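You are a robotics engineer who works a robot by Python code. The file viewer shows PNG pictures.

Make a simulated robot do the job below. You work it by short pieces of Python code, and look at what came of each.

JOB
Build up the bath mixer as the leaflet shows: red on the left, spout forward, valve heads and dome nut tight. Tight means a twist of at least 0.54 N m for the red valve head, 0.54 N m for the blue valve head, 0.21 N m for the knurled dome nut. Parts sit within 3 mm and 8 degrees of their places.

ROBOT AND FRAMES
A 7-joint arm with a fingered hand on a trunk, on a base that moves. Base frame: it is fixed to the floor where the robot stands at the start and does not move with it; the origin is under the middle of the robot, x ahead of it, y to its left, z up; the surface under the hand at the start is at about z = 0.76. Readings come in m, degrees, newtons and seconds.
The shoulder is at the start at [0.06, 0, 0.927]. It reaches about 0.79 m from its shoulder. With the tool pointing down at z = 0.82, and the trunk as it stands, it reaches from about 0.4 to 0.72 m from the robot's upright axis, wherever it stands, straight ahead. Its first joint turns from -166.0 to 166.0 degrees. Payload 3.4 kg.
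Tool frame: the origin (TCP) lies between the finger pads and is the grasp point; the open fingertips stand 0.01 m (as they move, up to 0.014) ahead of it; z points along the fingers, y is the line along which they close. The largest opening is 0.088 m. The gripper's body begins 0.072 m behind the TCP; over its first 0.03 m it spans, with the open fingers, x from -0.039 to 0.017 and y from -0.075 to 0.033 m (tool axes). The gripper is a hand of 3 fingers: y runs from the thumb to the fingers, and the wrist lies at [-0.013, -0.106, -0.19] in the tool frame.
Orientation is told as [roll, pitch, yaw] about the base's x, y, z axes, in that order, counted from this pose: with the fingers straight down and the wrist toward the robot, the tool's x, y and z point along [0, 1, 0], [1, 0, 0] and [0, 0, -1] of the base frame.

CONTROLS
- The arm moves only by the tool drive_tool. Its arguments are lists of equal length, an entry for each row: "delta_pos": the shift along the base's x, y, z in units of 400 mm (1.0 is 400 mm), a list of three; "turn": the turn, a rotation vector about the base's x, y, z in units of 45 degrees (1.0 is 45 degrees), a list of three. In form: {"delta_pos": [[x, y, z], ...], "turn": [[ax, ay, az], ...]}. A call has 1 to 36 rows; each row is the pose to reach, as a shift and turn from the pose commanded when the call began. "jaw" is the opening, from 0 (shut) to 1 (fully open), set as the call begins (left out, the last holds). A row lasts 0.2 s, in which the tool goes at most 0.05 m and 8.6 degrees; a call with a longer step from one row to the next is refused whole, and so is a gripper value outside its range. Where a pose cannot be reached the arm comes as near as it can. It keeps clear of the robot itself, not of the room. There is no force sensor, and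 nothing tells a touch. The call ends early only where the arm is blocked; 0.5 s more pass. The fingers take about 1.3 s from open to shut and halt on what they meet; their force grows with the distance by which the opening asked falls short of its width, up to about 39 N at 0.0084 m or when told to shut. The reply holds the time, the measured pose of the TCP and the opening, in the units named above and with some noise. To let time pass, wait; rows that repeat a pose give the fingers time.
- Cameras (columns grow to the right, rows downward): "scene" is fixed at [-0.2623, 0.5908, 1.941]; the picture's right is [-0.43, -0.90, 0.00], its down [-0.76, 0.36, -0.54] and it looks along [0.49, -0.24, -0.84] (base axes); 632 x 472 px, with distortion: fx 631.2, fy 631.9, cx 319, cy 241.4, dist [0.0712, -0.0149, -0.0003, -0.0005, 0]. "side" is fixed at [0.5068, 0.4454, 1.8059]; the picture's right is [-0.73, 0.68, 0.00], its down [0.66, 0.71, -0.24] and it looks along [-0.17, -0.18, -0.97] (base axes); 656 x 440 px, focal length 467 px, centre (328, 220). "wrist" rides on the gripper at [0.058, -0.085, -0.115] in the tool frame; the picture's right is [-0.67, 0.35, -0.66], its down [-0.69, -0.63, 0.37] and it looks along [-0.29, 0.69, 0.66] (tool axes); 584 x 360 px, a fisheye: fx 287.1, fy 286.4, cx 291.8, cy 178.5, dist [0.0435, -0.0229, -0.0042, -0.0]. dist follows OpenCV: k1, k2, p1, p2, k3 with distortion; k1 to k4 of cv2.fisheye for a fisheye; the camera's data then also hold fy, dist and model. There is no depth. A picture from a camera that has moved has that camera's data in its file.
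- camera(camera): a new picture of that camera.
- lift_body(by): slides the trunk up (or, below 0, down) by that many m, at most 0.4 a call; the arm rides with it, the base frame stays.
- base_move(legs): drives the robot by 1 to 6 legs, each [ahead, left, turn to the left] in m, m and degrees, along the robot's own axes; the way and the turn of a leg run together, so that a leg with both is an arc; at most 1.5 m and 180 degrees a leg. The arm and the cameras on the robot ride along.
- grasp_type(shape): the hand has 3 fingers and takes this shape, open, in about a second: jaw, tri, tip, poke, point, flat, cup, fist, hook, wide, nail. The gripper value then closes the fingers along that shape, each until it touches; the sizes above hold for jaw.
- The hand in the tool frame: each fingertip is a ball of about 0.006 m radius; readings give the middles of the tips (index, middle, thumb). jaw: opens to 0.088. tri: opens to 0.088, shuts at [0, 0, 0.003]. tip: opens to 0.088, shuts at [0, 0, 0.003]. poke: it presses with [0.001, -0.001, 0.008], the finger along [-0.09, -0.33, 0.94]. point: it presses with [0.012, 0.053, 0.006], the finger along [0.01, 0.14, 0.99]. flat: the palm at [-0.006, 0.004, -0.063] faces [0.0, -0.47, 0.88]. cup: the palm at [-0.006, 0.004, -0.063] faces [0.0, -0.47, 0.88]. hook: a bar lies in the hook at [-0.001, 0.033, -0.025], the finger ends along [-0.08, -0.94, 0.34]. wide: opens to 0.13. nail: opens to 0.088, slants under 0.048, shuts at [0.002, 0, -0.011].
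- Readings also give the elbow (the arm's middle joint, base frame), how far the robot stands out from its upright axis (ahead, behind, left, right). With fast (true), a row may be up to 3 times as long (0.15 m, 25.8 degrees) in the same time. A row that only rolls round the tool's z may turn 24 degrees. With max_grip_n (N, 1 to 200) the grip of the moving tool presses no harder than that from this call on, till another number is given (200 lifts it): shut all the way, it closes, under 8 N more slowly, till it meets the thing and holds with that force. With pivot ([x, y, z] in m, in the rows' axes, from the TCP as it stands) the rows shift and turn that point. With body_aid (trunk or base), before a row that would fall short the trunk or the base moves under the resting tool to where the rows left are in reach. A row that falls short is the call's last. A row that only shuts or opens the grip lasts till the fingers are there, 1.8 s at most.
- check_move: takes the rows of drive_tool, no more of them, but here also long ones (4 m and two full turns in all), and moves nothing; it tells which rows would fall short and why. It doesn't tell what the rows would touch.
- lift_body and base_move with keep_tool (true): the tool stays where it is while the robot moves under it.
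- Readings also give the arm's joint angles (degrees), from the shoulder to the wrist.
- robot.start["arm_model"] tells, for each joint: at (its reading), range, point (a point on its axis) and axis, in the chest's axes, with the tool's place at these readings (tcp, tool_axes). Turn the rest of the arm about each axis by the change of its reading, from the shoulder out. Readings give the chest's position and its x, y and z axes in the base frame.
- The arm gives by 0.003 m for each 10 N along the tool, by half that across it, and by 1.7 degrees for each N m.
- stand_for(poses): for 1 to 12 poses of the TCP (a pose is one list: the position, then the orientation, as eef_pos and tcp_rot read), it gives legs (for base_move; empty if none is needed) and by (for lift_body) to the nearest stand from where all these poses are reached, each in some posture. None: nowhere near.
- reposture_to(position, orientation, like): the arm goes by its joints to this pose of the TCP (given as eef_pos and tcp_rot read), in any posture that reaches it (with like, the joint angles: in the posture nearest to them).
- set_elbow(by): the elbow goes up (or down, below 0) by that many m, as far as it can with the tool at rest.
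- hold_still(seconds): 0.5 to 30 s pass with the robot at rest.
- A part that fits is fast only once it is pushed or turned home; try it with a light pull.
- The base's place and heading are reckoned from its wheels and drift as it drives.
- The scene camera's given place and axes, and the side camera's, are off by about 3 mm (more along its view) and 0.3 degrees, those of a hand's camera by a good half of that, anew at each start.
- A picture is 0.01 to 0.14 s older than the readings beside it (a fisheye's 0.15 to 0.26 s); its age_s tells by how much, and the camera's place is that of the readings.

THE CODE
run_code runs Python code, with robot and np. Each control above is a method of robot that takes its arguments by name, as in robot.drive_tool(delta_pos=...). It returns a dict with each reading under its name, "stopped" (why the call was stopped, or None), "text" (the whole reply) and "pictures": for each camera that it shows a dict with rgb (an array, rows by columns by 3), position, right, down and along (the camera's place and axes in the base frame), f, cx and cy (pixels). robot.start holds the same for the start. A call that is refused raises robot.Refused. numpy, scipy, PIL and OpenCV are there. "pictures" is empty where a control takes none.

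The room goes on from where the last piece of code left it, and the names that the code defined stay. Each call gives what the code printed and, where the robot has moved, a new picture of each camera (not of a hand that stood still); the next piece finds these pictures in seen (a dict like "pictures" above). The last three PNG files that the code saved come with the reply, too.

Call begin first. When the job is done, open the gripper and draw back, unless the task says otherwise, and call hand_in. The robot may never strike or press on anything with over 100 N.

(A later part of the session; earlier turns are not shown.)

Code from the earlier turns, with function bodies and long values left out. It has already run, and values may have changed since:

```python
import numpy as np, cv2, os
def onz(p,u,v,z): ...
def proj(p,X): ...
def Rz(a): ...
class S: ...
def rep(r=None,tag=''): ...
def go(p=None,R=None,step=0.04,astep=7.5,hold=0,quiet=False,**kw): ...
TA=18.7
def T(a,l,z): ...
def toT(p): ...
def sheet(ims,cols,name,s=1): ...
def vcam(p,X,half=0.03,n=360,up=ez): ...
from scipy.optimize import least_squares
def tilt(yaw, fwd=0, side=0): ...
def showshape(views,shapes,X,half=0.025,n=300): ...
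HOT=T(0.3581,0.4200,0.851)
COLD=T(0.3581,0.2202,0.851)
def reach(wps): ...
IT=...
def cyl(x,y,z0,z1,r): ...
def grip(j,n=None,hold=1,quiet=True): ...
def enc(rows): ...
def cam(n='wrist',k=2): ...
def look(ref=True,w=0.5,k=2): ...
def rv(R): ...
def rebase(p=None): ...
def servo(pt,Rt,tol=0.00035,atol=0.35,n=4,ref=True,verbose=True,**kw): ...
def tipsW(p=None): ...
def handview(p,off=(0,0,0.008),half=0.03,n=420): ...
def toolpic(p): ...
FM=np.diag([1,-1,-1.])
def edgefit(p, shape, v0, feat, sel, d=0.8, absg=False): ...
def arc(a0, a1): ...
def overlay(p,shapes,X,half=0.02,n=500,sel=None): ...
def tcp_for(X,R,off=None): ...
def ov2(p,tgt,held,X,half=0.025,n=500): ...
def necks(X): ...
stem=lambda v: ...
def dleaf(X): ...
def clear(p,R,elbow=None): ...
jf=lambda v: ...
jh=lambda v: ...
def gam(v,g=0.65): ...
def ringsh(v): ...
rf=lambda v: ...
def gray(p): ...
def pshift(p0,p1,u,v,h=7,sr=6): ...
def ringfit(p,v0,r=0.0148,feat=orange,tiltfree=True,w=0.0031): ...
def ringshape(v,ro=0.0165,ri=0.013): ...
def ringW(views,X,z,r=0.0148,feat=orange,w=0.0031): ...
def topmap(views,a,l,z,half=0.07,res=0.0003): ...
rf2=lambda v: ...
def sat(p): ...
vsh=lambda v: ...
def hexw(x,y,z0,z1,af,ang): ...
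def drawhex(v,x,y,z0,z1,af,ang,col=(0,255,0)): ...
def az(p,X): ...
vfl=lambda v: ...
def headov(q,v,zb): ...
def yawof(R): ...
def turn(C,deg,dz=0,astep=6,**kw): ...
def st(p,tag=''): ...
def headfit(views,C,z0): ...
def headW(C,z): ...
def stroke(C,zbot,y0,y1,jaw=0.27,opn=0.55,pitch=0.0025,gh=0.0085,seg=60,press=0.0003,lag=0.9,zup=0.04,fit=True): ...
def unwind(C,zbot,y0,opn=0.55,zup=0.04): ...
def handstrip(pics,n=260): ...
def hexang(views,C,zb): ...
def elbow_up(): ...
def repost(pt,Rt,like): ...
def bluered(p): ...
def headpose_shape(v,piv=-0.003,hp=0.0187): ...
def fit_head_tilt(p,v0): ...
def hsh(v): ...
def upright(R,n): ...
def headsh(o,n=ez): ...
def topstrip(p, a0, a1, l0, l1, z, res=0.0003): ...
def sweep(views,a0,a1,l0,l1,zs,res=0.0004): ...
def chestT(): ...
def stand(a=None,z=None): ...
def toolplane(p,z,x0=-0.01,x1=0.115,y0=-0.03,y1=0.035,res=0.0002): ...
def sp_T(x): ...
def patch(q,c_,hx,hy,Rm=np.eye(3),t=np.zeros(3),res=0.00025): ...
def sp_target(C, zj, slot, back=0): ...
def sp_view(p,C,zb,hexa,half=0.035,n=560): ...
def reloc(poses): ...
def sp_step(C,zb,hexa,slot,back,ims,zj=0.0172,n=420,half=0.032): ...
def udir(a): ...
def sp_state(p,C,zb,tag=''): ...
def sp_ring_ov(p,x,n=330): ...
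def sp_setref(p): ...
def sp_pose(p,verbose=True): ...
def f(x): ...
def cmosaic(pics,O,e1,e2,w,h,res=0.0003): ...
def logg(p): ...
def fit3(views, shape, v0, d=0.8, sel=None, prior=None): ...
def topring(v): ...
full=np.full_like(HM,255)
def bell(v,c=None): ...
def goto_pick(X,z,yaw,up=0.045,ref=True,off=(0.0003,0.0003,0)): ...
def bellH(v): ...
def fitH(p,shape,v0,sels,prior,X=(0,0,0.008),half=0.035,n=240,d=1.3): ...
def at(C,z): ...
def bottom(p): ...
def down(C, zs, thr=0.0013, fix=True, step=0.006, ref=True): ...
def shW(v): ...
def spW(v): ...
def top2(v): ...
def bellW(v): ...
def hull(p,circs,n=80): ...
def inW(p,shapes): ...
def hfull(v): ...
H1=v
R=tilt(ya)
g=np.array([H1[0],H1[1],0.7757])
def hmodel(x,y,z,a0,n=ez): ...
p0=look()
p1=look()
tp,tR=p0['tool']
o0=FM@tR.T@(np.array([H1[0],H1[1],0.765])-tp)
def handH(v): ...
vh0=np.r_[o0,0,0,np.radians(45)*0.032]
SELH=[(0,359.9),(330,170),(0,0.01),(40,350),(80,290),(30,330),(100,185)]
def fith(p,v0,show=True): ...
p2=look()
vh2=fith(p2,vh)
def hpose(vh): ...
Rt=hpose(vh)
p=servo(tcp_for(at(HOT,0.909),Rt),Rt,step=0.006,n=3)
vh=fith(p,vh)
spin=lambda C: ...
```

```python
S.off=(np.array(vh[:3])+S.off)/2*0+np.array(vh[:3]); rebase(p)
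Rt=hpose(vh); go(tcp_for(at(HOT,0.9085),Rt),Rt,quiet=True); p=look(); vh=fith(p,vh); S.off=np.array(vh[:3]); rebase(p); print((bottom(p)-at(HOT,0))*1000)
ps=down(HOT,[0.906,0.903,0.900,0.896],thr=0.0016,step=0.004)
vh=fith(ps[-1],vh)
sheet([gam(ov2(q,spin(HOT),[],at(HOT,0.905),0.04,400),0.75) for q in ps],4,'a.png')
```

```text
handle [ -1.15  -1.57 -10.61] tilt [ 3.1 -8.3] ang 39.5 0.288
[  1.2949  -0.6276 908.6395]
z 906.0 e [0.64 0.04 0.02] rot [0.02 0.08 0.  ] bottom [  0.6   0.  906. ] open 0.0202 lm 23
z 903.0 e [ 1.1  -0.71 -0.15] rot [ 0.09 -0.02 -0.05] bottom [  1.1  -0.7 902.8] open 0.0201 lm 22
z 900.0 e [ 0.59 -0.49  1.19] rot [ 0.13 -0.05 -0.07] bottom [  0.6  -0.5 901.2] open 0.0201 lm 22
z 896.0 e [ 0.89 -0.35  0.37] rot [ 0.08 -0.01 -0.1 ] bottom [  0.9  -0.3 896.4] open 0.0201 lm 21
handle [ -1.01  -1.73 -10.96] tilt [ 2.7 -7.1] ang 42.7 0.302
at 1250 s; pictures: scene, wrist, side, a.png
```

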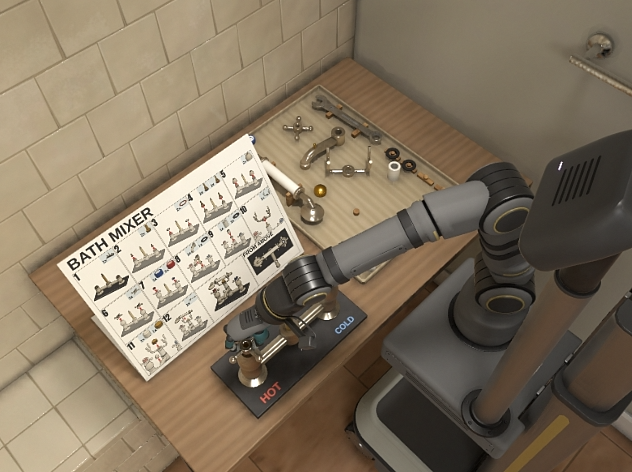

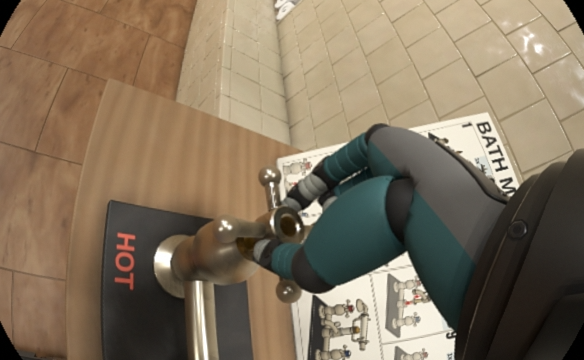

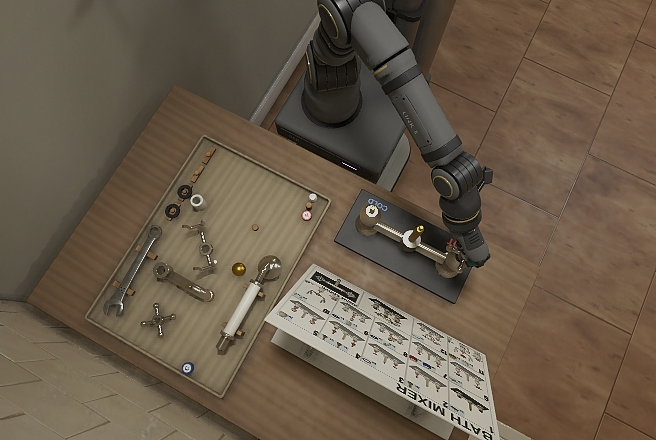

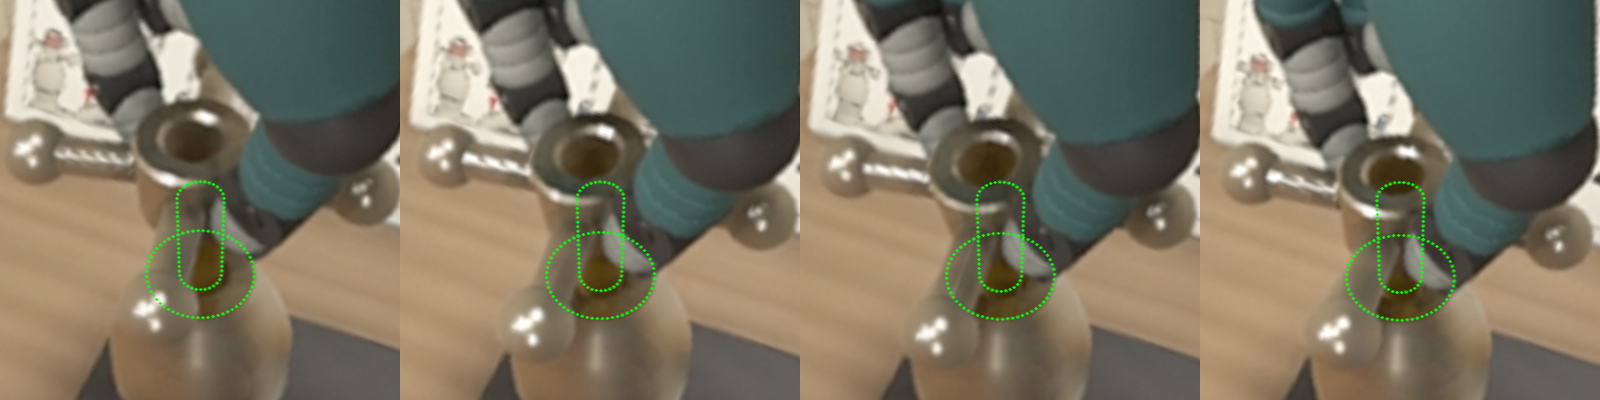

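```python
def fithm(p,v0):
    q=vcam(toolpic(p),np.array([0,0,0.0]),0.05,350); sel=lambda P_,N,k:arc(*SELH[k])(P_,N,k); res=[]
    for dv in ([0,0,0,0,0,0],[0,0,0,0,0,2.5],[0,0,0,0,0,-2.5],[0,0,0,2,0,0],[0,0,0,-2,0,0],[0,0,0,0,2,0],[0,0,0,0,-2,0]):
        res.append(fit3([q],handH,np.array(v0)+np.array(dv)*1e-3,d=1.3,sel=sel,prior=[4,4,4,8,8,12]))
    v,s=max(res,key=lambda r:r[1])
    print('handle',(v[:3]*1000).round(2),'tilt',np.degrees(v[3:5]/0.02).round(1),'ang',np.degrees(v[5]/0.032).round(1),round(float(s),3)); return v
vs_=[fithm(q,np.array([0.0003,-0.0012,-0.0102,0,-0.0008,np.radians(39)*0.032])) for q in (ps[0],ps[-1])]
sheet([gam(showshape([toolpic(p)],handH(v_),np.array([0,0,0.0]),0.05,700)[0],0.7) for p,v_ in zip((ps[0],ps[-1]),vs_)],2,'a.png')
print(S.last['fingertips'])
```

```text
handle [  0.01  -1.63 -10.13] tilt [ 0.4 -2.7] ang 44.9 0.381
handle [ 0.18 -1.83 -9.78] tilt [ 0.4 -2.3] ang 39.1 0.384
[[0.0007, 0.015, 0.0026], [-0.0081, -0.0016, -0.0493], [0.0002, -0.0135, 0.0009]]
at 1250 s; pictures: a.png
```

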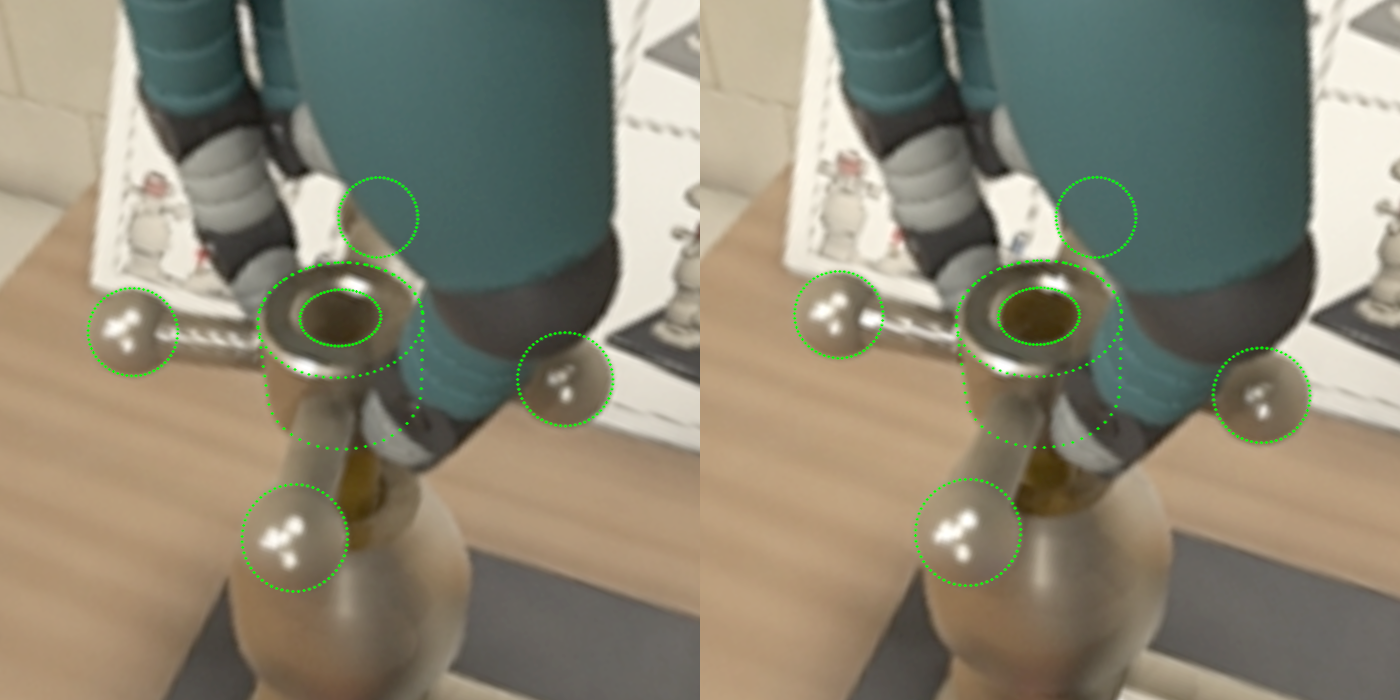

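```python
vh=vs_[1]
def hworld(p,vh):
    tp,tR=p['tool']; M=tR@FM; n=np.array([vh[3],vh[4],0.02]); n/=np.linalg.norm(n); u=M@udir(np.degrees(vh[5]/0.032))
    an=(np.degrees(np.arctan2(u[1],u[0]))-TA+45)%90-45
    return tp+M@vh[:3],M@n,an
def hstep(C,z,fixang=True):
    global vh
    b_,n,an=hworld(S.pic,vh); S.off=np.array(vh[:3])
    Rt=Rz(-an)@S.R if fixang and abs(an)>1 else S.R
    go(tcp_for(at(C,z),Rt),Rt,quiet=True,step=0.004); p=look(); vh=fithm(p,vh); b_,n,an=hworld(p,vh); e=p['tool'][0]-S.p
    print('z %.1f e'%(z*1000),(e*1000).round(2),'bottom',((b_-at(C,0))*1000).round(1),'tilt',np.degrees(n[:2]).round(1),'arms %.1f'%an,'open',S.last['opening']); return e
rebase(ps[-1]); print(hworld(ps[-1],vh))
for z in (0.892,0.888,0.885,0.882):
    e=hstep(HOT,z)
    if e[2]>0.0016: break
```

```text
(array([0.2042, 0.5129, 0.8972]), array([-0.0237,  0.0151,  0.9996]), np.float64(4.56917817694324))
handle [ 0.32 -1.69 -9.83] tilt [-1.6 -2.7] ang 38.5 0.379
z 892.0 e [-0.44  0.24  0.1 ] bottom [ -0.6   0.1 892. ] tilt [0.9 1. ] arms -0.2 open 0.0201
handle [  0.46  -1.72 -10.19] tilt [-8.7 -4.6] ang 42.0 0.336
z 888.0 e [-0.72  0.11 -0.47] bottom [ -0.9   0.1 887.2] tilt [8.1 0.4] arms 3.3 open 0.0201
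handle [  0.42  -2.   -11.  ] tilt [-9. -5.] ang 42.2 0.337
z 885.0 e [-0.8   0.13 -0.47] bottom [ -0.7   0.3 883.7] tilt [8.5 0.1] arms -0.2 open 0.0201
handle [  0.74  -2.18 -11.55] tilt [-9.9 -5.2] ang 41.1 0.32
z 882.0 e [-0.47  0.14 -0.17] bottom [ -0.7   0.4 881.3] tilt [ 9.4 -0.1] arms -1.2 open 0.0201
at 1255 s; pictures: scene, wrist, side
```

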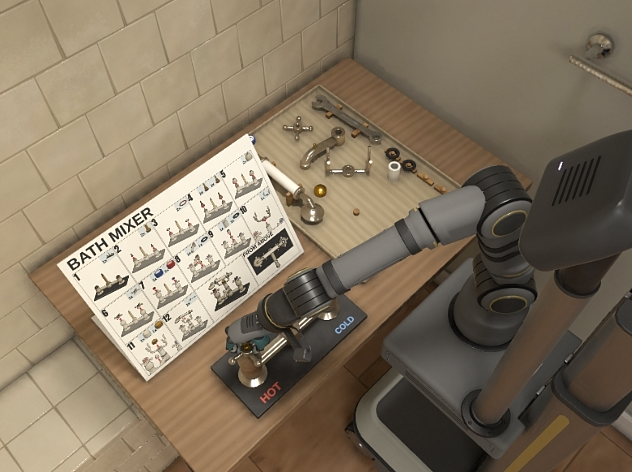

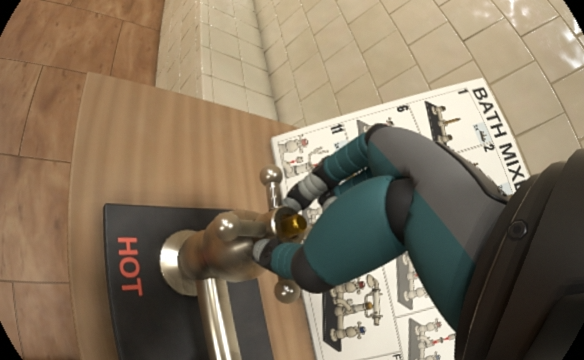

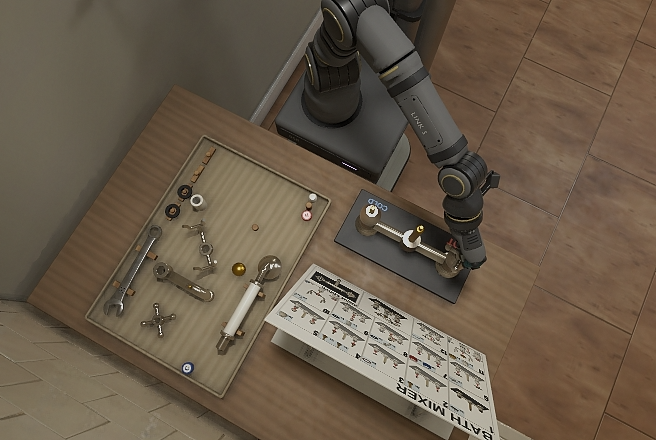

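```python
def hon(views,C,z0,an0=0,inhand=True):
    sh=lambda v:hmodel(C[0],C[1],v[0],v[1]/0.032)
    res=[]
    for dz in (-0.0015,0,0.0015,0.003):
        for da in (-4,0,4):
            res.append(fit3([vcam(p,at(C,z0+0.008),0.05,300) for p in views],sh,[z0+dz,np.radians(TA+an0+da)*0.032],d=1.2))
    v,s=max(res,key=lambda r:r[1]); print('handle bottom z %.1f arms %.1f score %.2f'%(v[0]*1000,np.degrees(v[1]/0.032)-TA,s)); return v,sh(v)
p=S.pic; v,sh=hon([p],HOT,0.882)
sheet([gam(overlay(p,sh,at(HOT,0.888),0.05,750),0.7),gam(vcam(p,at(HOT,0.888),0.05,750),0.7)],2,'a.png')
```

```text
handle bottom z 882.5 arms -4.5 score 0.44
at 1255 s; pictures: a.png
```

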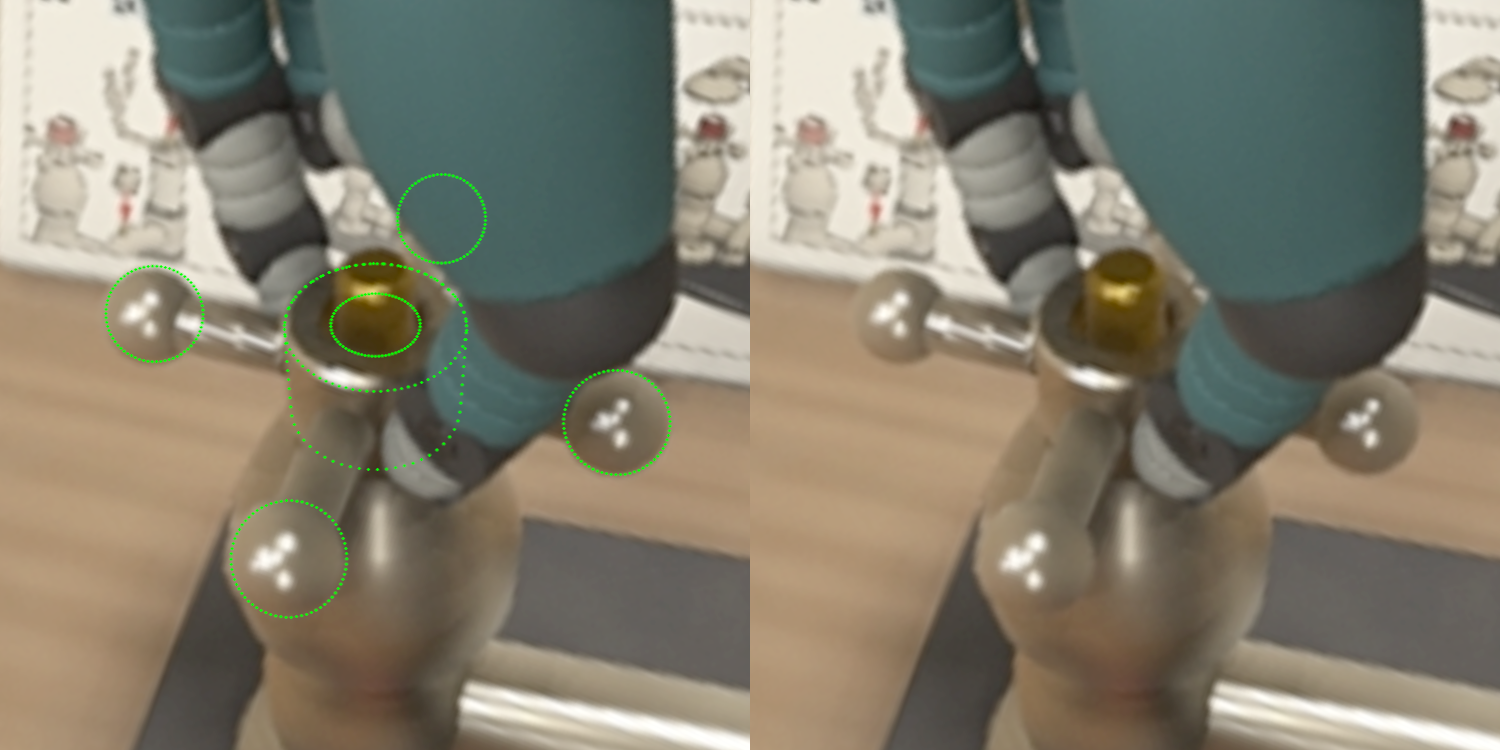

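```python
turn(HOT,4.5); p=look(); v,sh=hon([p],HOT,0.882); z0=S.p[2]; print((p['tool'][0]-S.p)*1000)
for dz in (-0.002,-0.004,-0.006,-0.002,0.001,0.003):
    go(at(S.p,z0+dz),quiet=True,step=0.003); p=look(); print('dz',dz,'e',((p['tool'][0]-S.p)*1000).round(2),'tool z %.1f'%(p['tool'][0][2]*1000),S.last['opening'],end=' '); v,sh=hon([p],HOT,0.881)
```

```text
handle bottom z 882.2 arms -4.6 score 0.41
[ 0.1238  0.0843 -0.0368]
dz -0.002 e [-0.22  0.19  1.37] tool z 892.3 0.0201 handle bottom z 882.1 arms -2.8 score 0.43
dz -0.004 e [-0.3   0.21  2.91] tool z 891.9 0.02 handle bottom z 882.2 arms -2.9 score 0.44
dz -0.006 e [-0.74  0.26  4.36] tool z 891.3 0.02 handle bottom z 882.2 arms -2.5 score 0.45
dz -0.002 e [-0.58  0.33  1.21] tool z 892.1 0.02 handle bottom z 882.3 arms -1.5 score 0.45
dz 0.001 e [-0.85  0.25 -1.27] tool z 892.7 0.02 handle bottom z 882.3 arms -0.3 score 0.45
dz 0.003 e [-0.9   0.26 -2.02] tool z 893.9 0.0201 handle bottom z 883.5 arms 0.6 score 0.46
at 1263 s; pictures: scene, wrist, side
```

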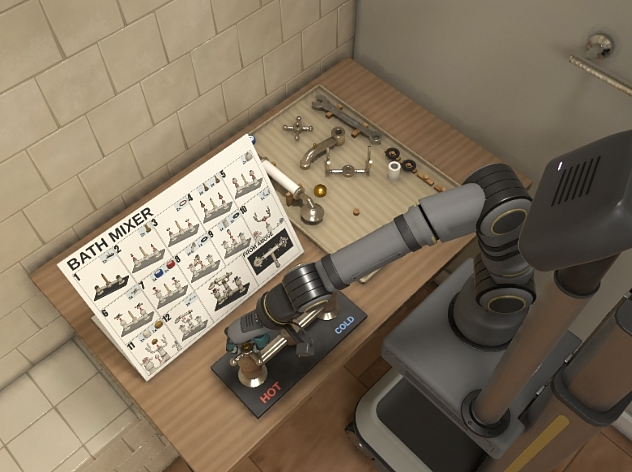

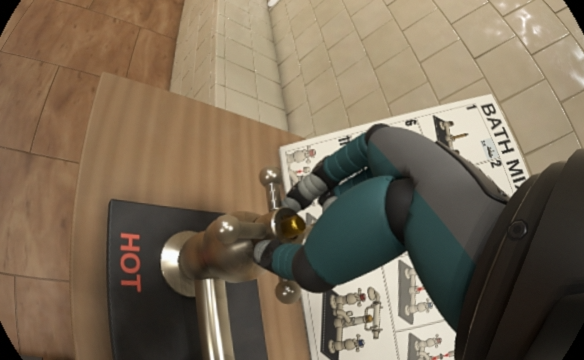

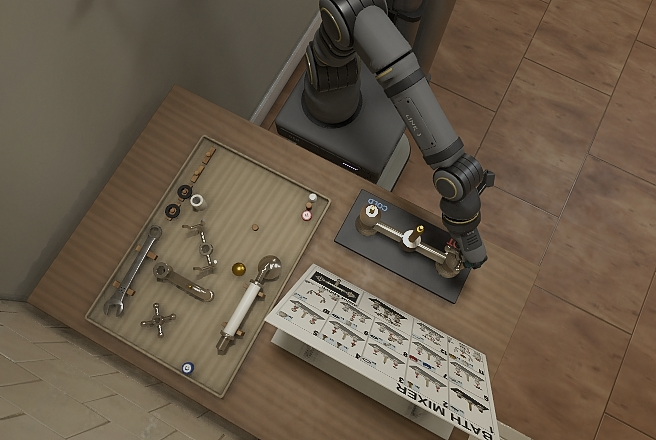

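```python
for dz in (-0.002,-0.005,-0.001):
    go(at(S.p,z0+dz),quiet=True,step=0.003); p=look(); print('dz',dz,'e',((p['tool'][0]-S.p)*1000).round(2),'tool z %.1f'%(p['tool'][0][2]*1000),S.last['opening'],end=' '); v,sh=hon([p],HOT,0.881)
grip(0.40,hold=2); p=look(); hon([p],HOT,0.881)
go(S.p+[0,0,0.05],step=0.008,quiet=True); vs=[look()]
go(R=tilt(105),quiet=True); vs.append(look())
go(R=tilt(35),quiet=True); vs.append(look())
v,sh=hon(vs,HOT,0.881)
sheet([gam(q,0.75) for q in showshape(vs,sh,at(HOT,0.888),0.05,500)],3,'a.png')
```

```text
dz -0.002 e [-0.41  0.2   1.21] tool z 892.1 0.0201 handle bottom z 882.3 arms -0.8 score 0.45
dz -0.005 e [-0.63  0.37  3.63] tool z 891.6 0.0201 handle bottom z 882.3 arms -0.8 score 0.45
dz -0.001 e [-0.39  0.29  0.52] tool z 892.5 0.0201 handle bottom z 882.5 arms -1.3 score 0.45
handle bottom z 882.4 arms 3.3 score 0.43
handle bottom z 881.4 arms 3.4 score 0.44
at 1276 s; pictures: scene, wrist, side, a.png
```

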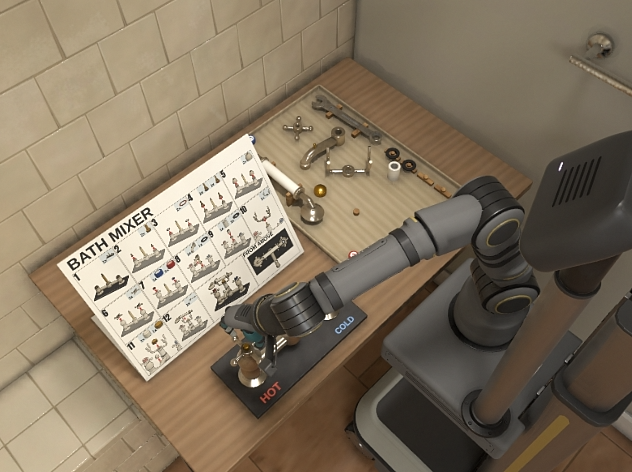

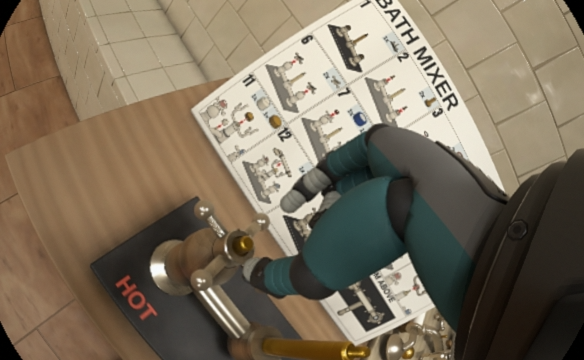

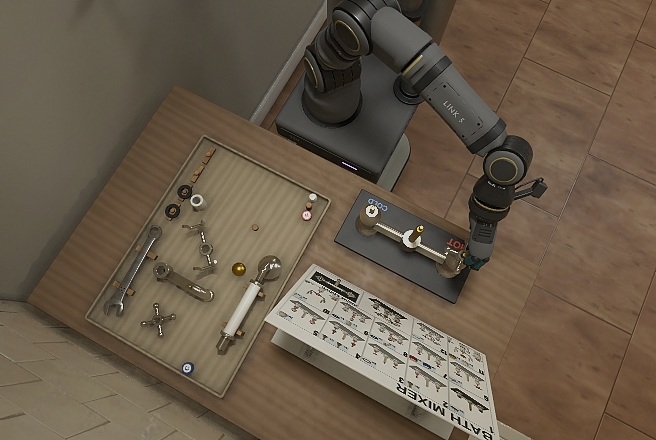

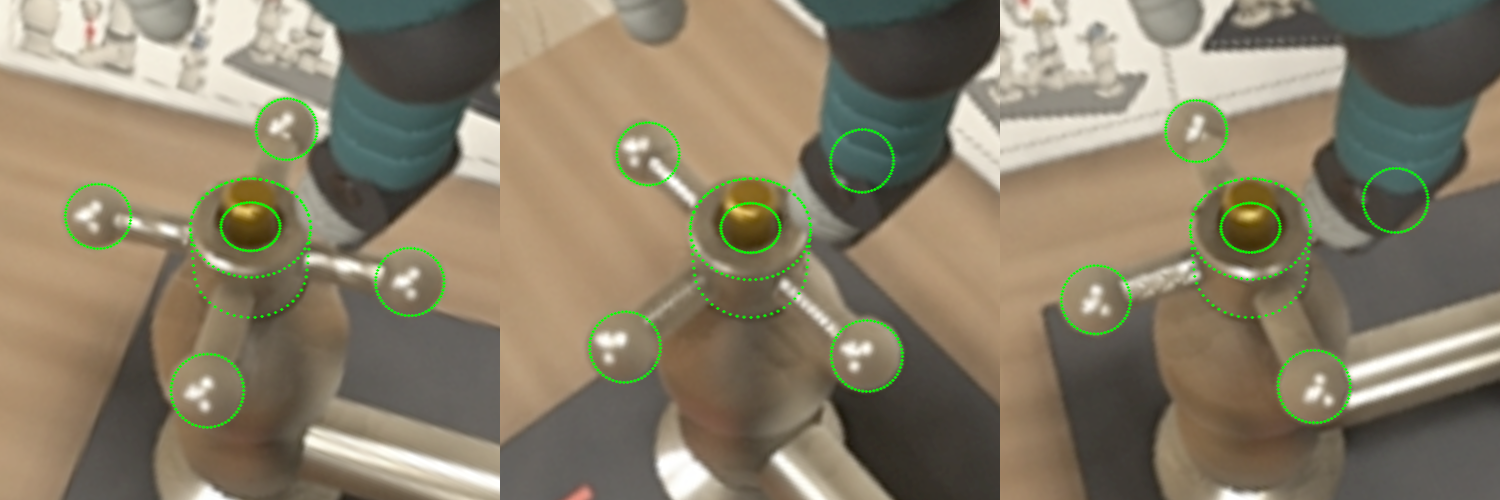

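```python
go(S.p+[0,0,0.05],tilt(50),quiet=True)
for w in [(T(0.40,0.20,1.0),tilt(50)),(T(0.52,-0.02,0.97),tilt(25)),(T(0.70,-0.07,0.90),tilt(15))]:
    print(clear(*w)); go(*w,quiet=True)
V4=[]
for w in [(T(0.745,-0.085,0.84),tilt(50)),(T(0.755,-0.085,0.84),tilt(-15)),(T(0.763,-0.085,0.825),tilt(18))]:
    ok=reach([w]); print(ok[0],clear(*w))
    if not ok[0]: print(ok[1]); continue
    go(*w,quiet=True); V4.append(look(False)); print(S.last['joint angles']); V4[-1]['mask']=full
sheet([gam(vcam(p,IT['h2'],0.05,530),0.7) for p in V4],3,'a.png')
```

```text
{'cam': np.float64(0.319), 'wrist': np.float64(0.313), 'body': np.float64(0.23), 'fore': np.float64(0.323), 'tips': np.float64(0.151)}
{'cam': np.float64(0.222), 'wrist': np.float64(0.275), 'body': np.float64(0.203), 'fore': np.float64(0.285), 'tips': np.float64(0.159)}
{'cam': np.float64(0.13), 'wrist': np.float64(0.185), 'body': np.float64(0.18), 'fore': np.float64(0.195), 'tips': np.float64(0.208)}
True {'cam': np.float64(0.201), 'wrist': np.float64(0.244), 'body': np.float64(0.222), 'fore': np.float64(0.233), 'tips': np.float64(0.222)}
[10.7, 64.5, -17.3, 29.2, 46.3, 65.4, -58.2]
True {'cam': np.float64(0.123), 'wrist': np.float64(0.13), 'body': np.float64(0.179), 'fore': np.float64(0.138), 'tips': np.float64(0.194)}
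[-15.7, 61.3, -49.4, 47.3, 30.4, 49.5, 20.0]
True {'cam': np.float64(0.149), 'wrist': np.float64(0.189), 'body': np.float64(0.203), 'fore': np.float64(0.19), 'tips': np.float64(0.227)}
[-2.3, 59.0, -30.5, 45.6, 41.8, 46.2, -26.2]
at 1291 s; pictures: scene, wrist, side, a.png
```

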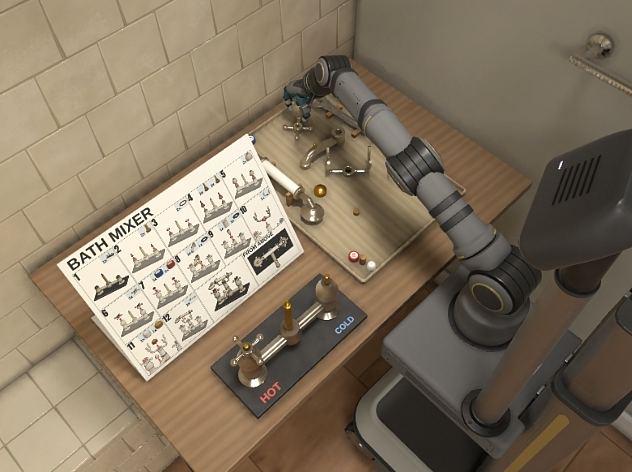

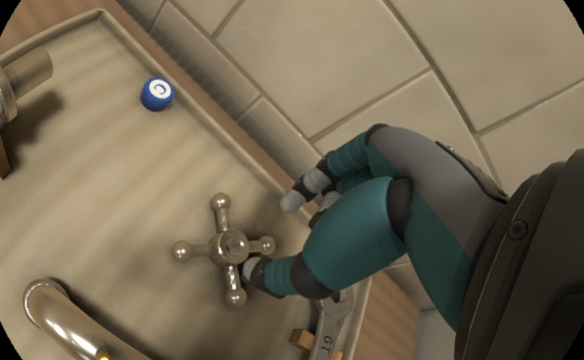

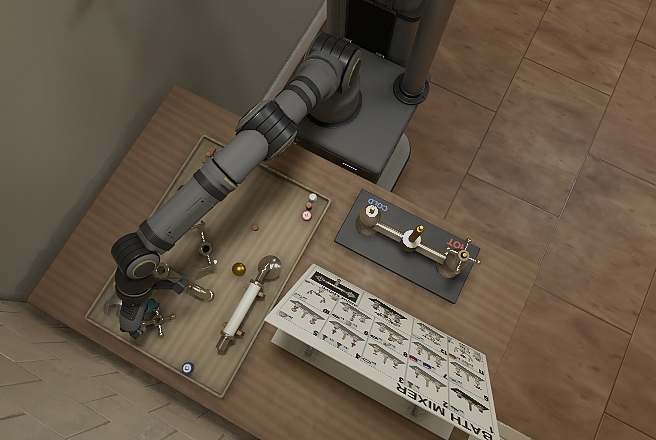

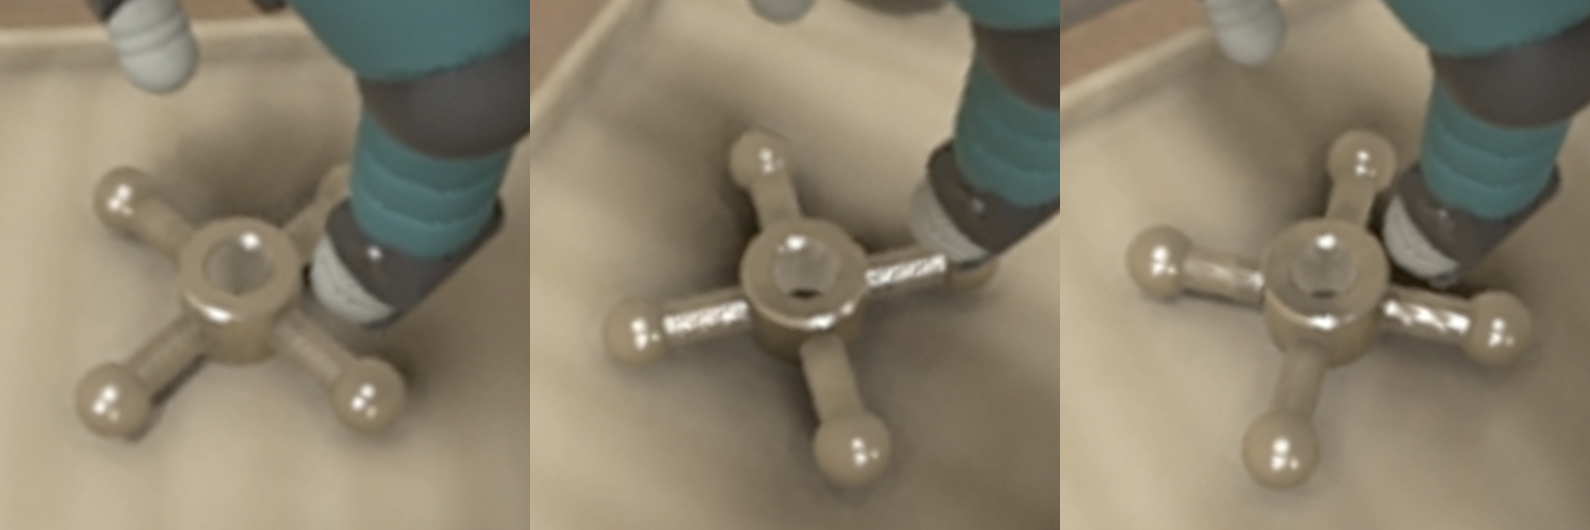

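```python
vv=vcam(V4[-1],IT['h2'],0.05,530); X0=onz(vv,1325-1060,268,0.7801); B0=onz(vv,1282-1060,449,0.7724); a0=np.arctan2(*(B0-X0)[1::-1])%(np.pi/2); print(toT(X0),np.degrees(a0))
shp=lambda v:hmodel(v[0],v[1],0.765,v[2]/0.032)
for q in V4:
    v,s=fit3([q],shp,[X0[0],X0[1],a0*0.032]); print((toT(at(v,0))*1000).round(1),np.degrees(v[2]/0.032),s)
H2=v; ya=np.degrees(v[2]/0.032)-45; R=tilt(ya); g=np.array([v[0],v[1],0.7757]); print(ya,reach([(g,R)])[0])
p=servo(g+[0,0,0.022],R,n=2,step=0.012,ref=False); p['mask']=full
v,s=fit3([p],shp,H2); print((toT(at(v,0))*1000).round(1),np.degrees(v[2]/0.032),s); g=at(v,0.7757)
rebase(p); go(g+[0,0,0.008],R,quiet=True,step=0.006); p=look(False); rebase(p); go(g,R,quiet=True,step=0.005); p=look(False); print('at pick',((p['tool'][0]-g)*1000).round(2))
grip(0.16,25,hold=2); p0=look(False); print(S.last['opening'],S.last['fingertips'],((p0['tool'][0]-g)*1000).round(2))
go(S.p+[0,0,0.012],step=0.005,quiet=True); go(S.p+[0,0,0.04],step=0.015,quiet=True); p1=look(False); print(S.last['opening'])
vh=fithm(p1,np.array([0.0008,-0.0008,-0.0102,0,0,np.radians(42)*0.032]))
sheet([gam(showshape([toolpic(p1)],handH(vh),np.array([0,0,0.0]),0.05,600)[0],0.7)],1,'a.png')
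```

```text
[ 0.7626 -0.0839  0.7801] 61.411900669707364
[761.9 -80.9   0. ] 60.99365433963094 0.4430582
[762.3 -82.9   0. ] 60.938327981385974 0.46323258
[762.1 -83.3   0. ] 61.00713458913959 0.47281763
16.00713458913959 True
 servo [ 0.46 -0.91  2.15] [ 0.09 -0.25 -0.33] None
 servo [ 0.66  0.31 -0.61] [ 0.09 -0.21  0.15] None
[762.9 -82.1   0. ] 61.06638294073551 0.433738
at pick [1.37 2.84 1.41]
0.019 [[0.0015, 0.0145, 0.003], [-0.0078, -0.0027, -0.048], [0.0004, -0.014, 0.0027]] [1.63 2.72 1.25]
0.0193
handle [ -0.91  -0.42 -10.06] tilt [-5.6 -7.2] ang 46.1 0.218
at 1301 s; pictures: scene, wrist, side, a.png
```

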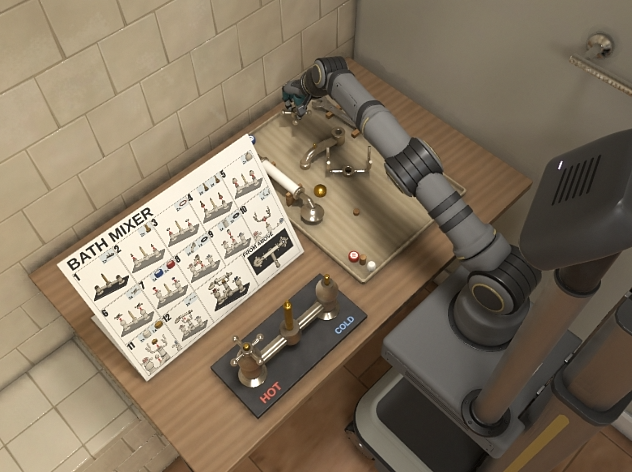

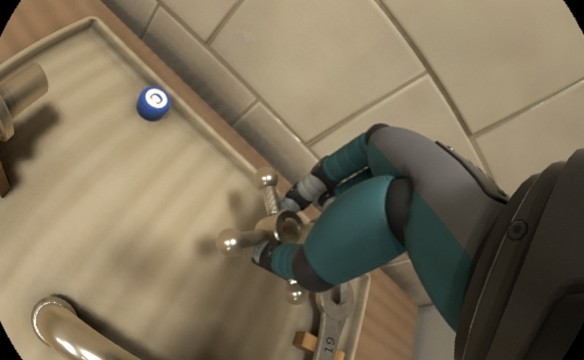

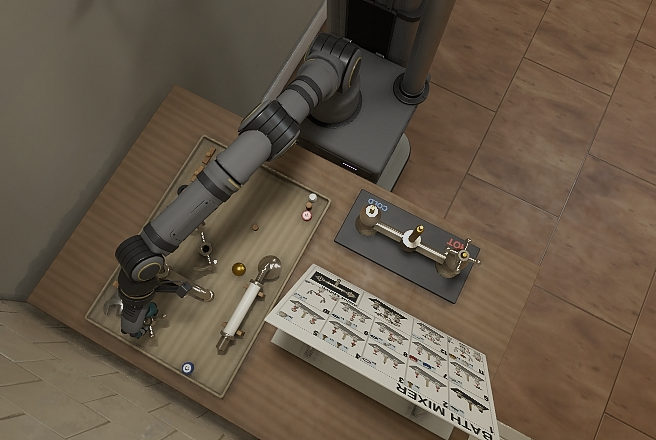

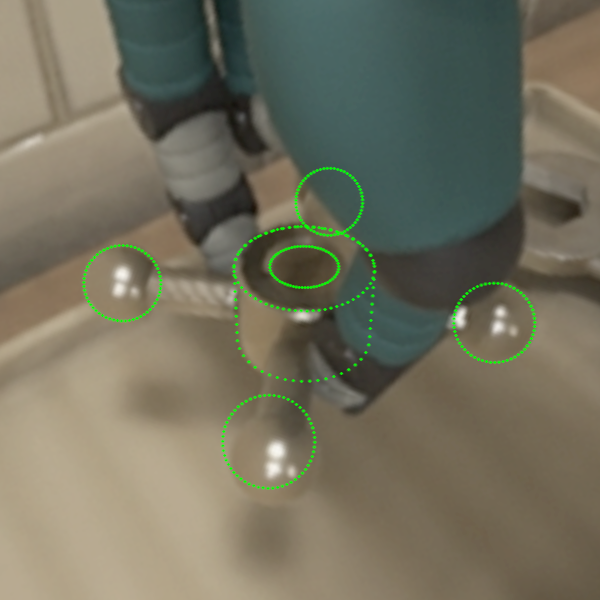

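```python
q=vcam(toolpic(p1),np.array([0,0,0.0]),0.05,600)
obsb={0:(277,455),1:(503,323),3:(124,285)}
def f(v):
    m=handH(v); return np.r_[np.concatenate([proj(q,m[k][0][0])[0]-np.array(u) for k,u in obsb.items()]),proj(q,m[4][0][0])[0]-[306,268],(v[2]+0.0115)/0.0002,v[1]/0.0003]
v=least_squares(f,np.array([-0.002,0,-0.011,0,0,0.026]),x_scale=1e-3).x; print(v*1000)
vh=fith(p1,v)
sheet([gam(showshape([toolpic(p1)],handH(vh),np.array([0,0,0.0]),0.05,700)[0],0.7),gam(vcam(toolpic(p1),np.array([0,0,0.0]),0.05,700),0.7)],2,'a.png')
```

```text
[ -2.0958  -0.4307 -10.7526  -0.7718  -1.3488  26.0921]
handle [-1.54 -0.77 -9.8 ] tilt [-1.4 -2.1] ang 47.4 0.229
at 1301 s; pictures: a.png
```

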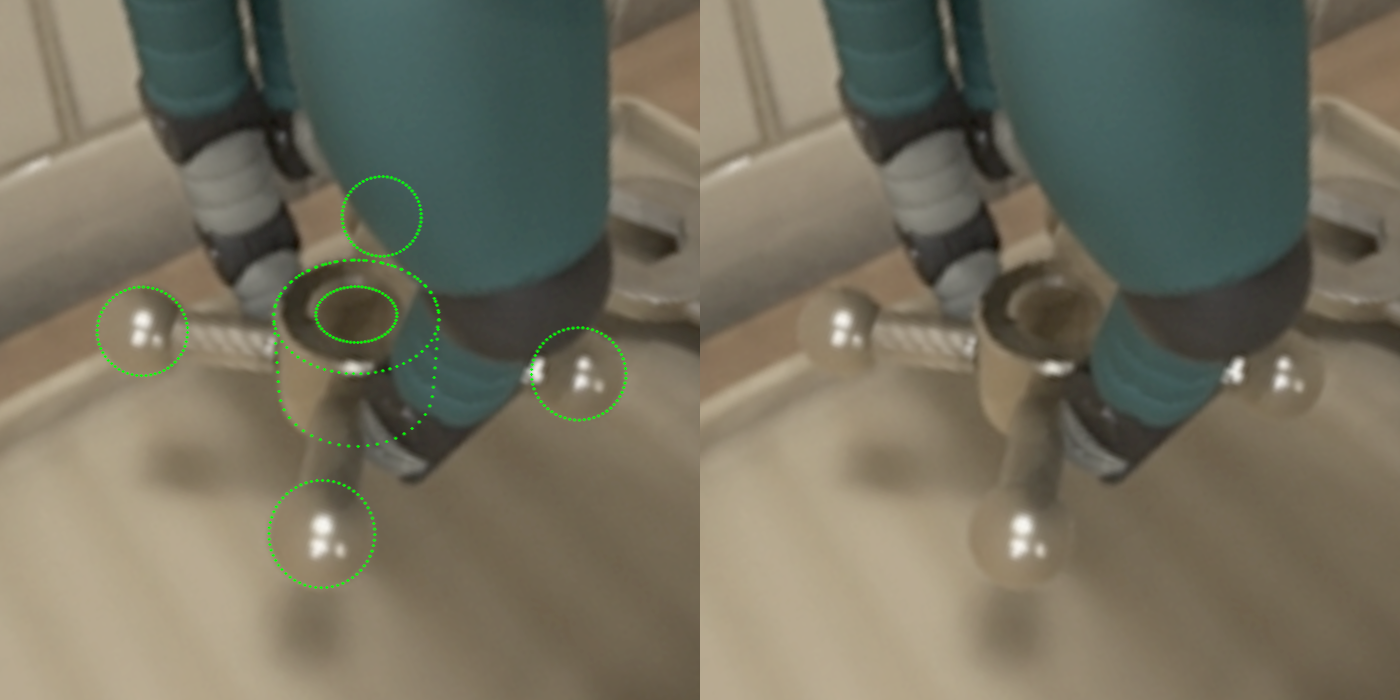

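```python
for w in [(T(0.70,-0.07,0.90),tilt(16)),(T(0.52,-0.02,0.97),tilt(35)),(T(0.42,0.12,0.98),tilt(60)),(T(0.3581,0.2202,0.97),tilt(61))]:
    go(*w,quiet=True,step=0.03)
rep(); p=look(); vh=fithm(p,vh); Rt=hpose(vh)
p=servo(tcp_for(at(COLD,0.92),Rt),Rt,step=0.02,n=2); vh=fithm(p,vh); Rt=hpose(vh)
p=servo(tcp_for(at(COLD,0.909),Rt),Rt,step=0.006,n=2); vh=fithm(p,vh); print(hworld(p,vh)[0]-at(COLD,0),hworld(p,vh)[1:])
sheet([gam(ov2(p,spin(COLD),handH(vh),at(COLD,0.905),0.045,800),0.75)],1,'a.png')
```

```text
t 1308.3 pos [0.2662, 0.3276, 0.9695] rot [-0.4, -0.3, 61.4] open 0.0188 err mm [ 0.2  2.9 -0.7] deg [ 0.1 -0.5  0.2] q [-34.7, -28.0, 4.0, 127.0, 5.5, 43.8, -6.5] 
handle [-2.22 -1.08 -9.62] tilt [-2.3 -3.1] ang 50.3 0.282
 servo [ 0.66 -3.1   0.78] [-0.02  0.17 -0.53] 127
 servo [-0.11 -0.07 -0.07] [-0.01  0.28  0.39] 125
handle [-2.18 -0.26 -9.96] tilt [-3.  -0.5] ang 46.0 0.379
 servo [ 0.07  0.32 -1.07] [-0.28 -0.07  0.53] 122
 servo [-0.53 -0.39  0.46] [ 0.39  0.26 -0.08] 120
handle [ -0.78  -0.38 -10.17] tilt [-4.8 -0.6] ang 45.5 0.37
[-0.0006  0.0011  0.9083] (array([ 0.0232, -0.0049,  0.9997]), np.float64(-0.3135569522244168))
at 1315 s; pictures: scene, wrist, side, a.png
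```

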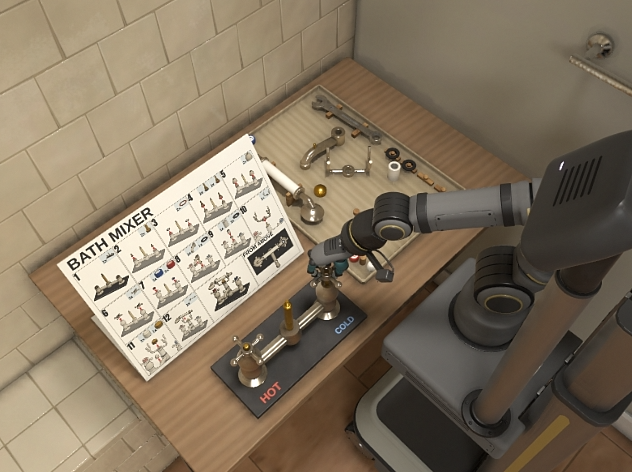

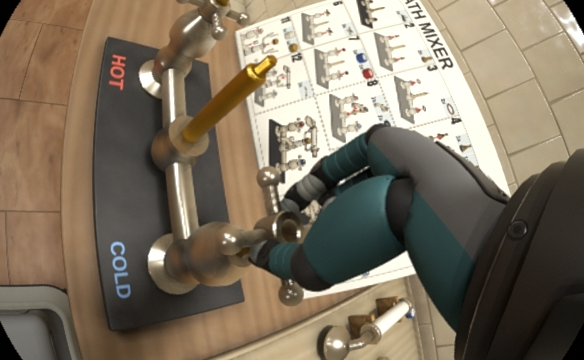

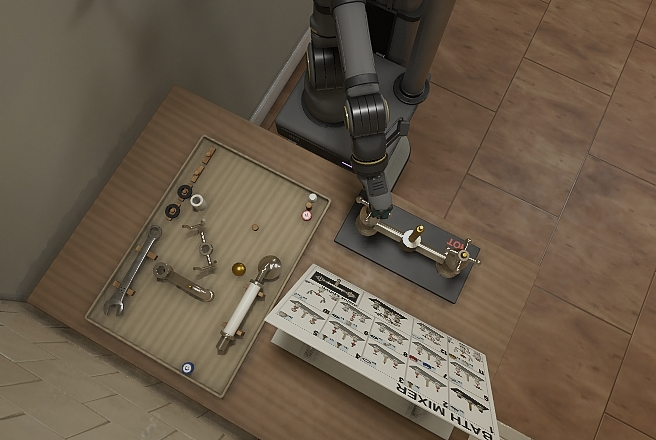

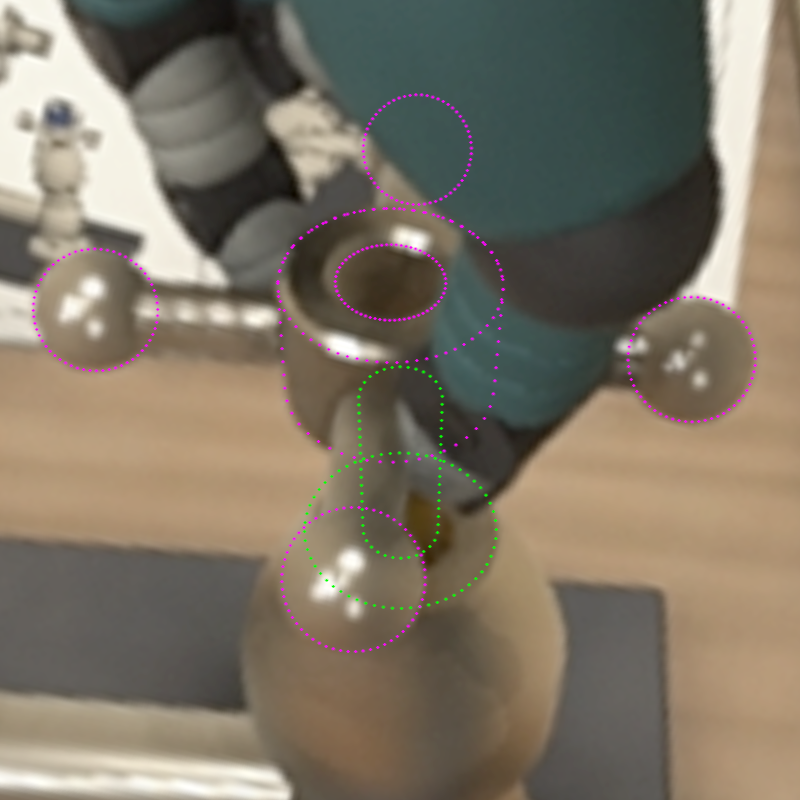

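```python
S.off=np.array([-0.0011,-0.0004,-0.0101]); rebase(p)
ps=down(COLD,[0.908,0.905,0.902,0.899,0.894,0.888,0.885],thr=0.0018,step=0.004)
v,sh=hon([ps[-1]],COLD,bottom(ps[-1])[2])
sheet([gam(ov2(q,spin(COLD),[],at(COLD,0.905),0.04,380),0.75) for q in ps]+[gam(overlay(ps[-1],sh,at(COLD,0.895),0.045,380),0.7)],4,'a.png')
```

```text
z 908.0 e [ 0.11 -0.45 -0.13] rot [-0.01  0.01  0.01] bottom [  0.1  -0.5 907.9] open 0.0188 lm 120
z 905.0 e [-0.67 -0.26 -0.24] rot [-0.03  0.02 -0.  ] bottom [ -0.7  -0.3 904.8] open 0.0196 lm 121
z 902.0 e [-0.57 -0.31 -0.27] rot [-0.  0.  0.] bottom [ -0.6  -0.3 901.7] open 0.0192 lm 122
z 899.0 e [-0.15  0.57 -0.02] rot [ 0.   -0.01 -0.  ] bottom [ -0.1   0.6 899. ] open 0.0194 lm 121
z 894.0 e [ 0.71 -0.1   0.04] rot [-0.03  0.01  0.01] bottom [  0.7  -0.1 894. ] open 0.0187 lm 117
z 888.0 e [ 0.35 -0.74 -0.11] rot [-0.02  0.01  0.  ] bottom [  0.4  -0.7 887.9] open 0.0193 lm 115
z 885.0 e [0.68 0.14 0.34] rot [-0.02  0.   -0.  ] bottom [  0.7   0.1 885.3] open 0.0193 lm 115
handle bottom z 886.2 arms -0.6 score 0.49
at 1323 s; pictures: scene, wrist, side, a.png
```

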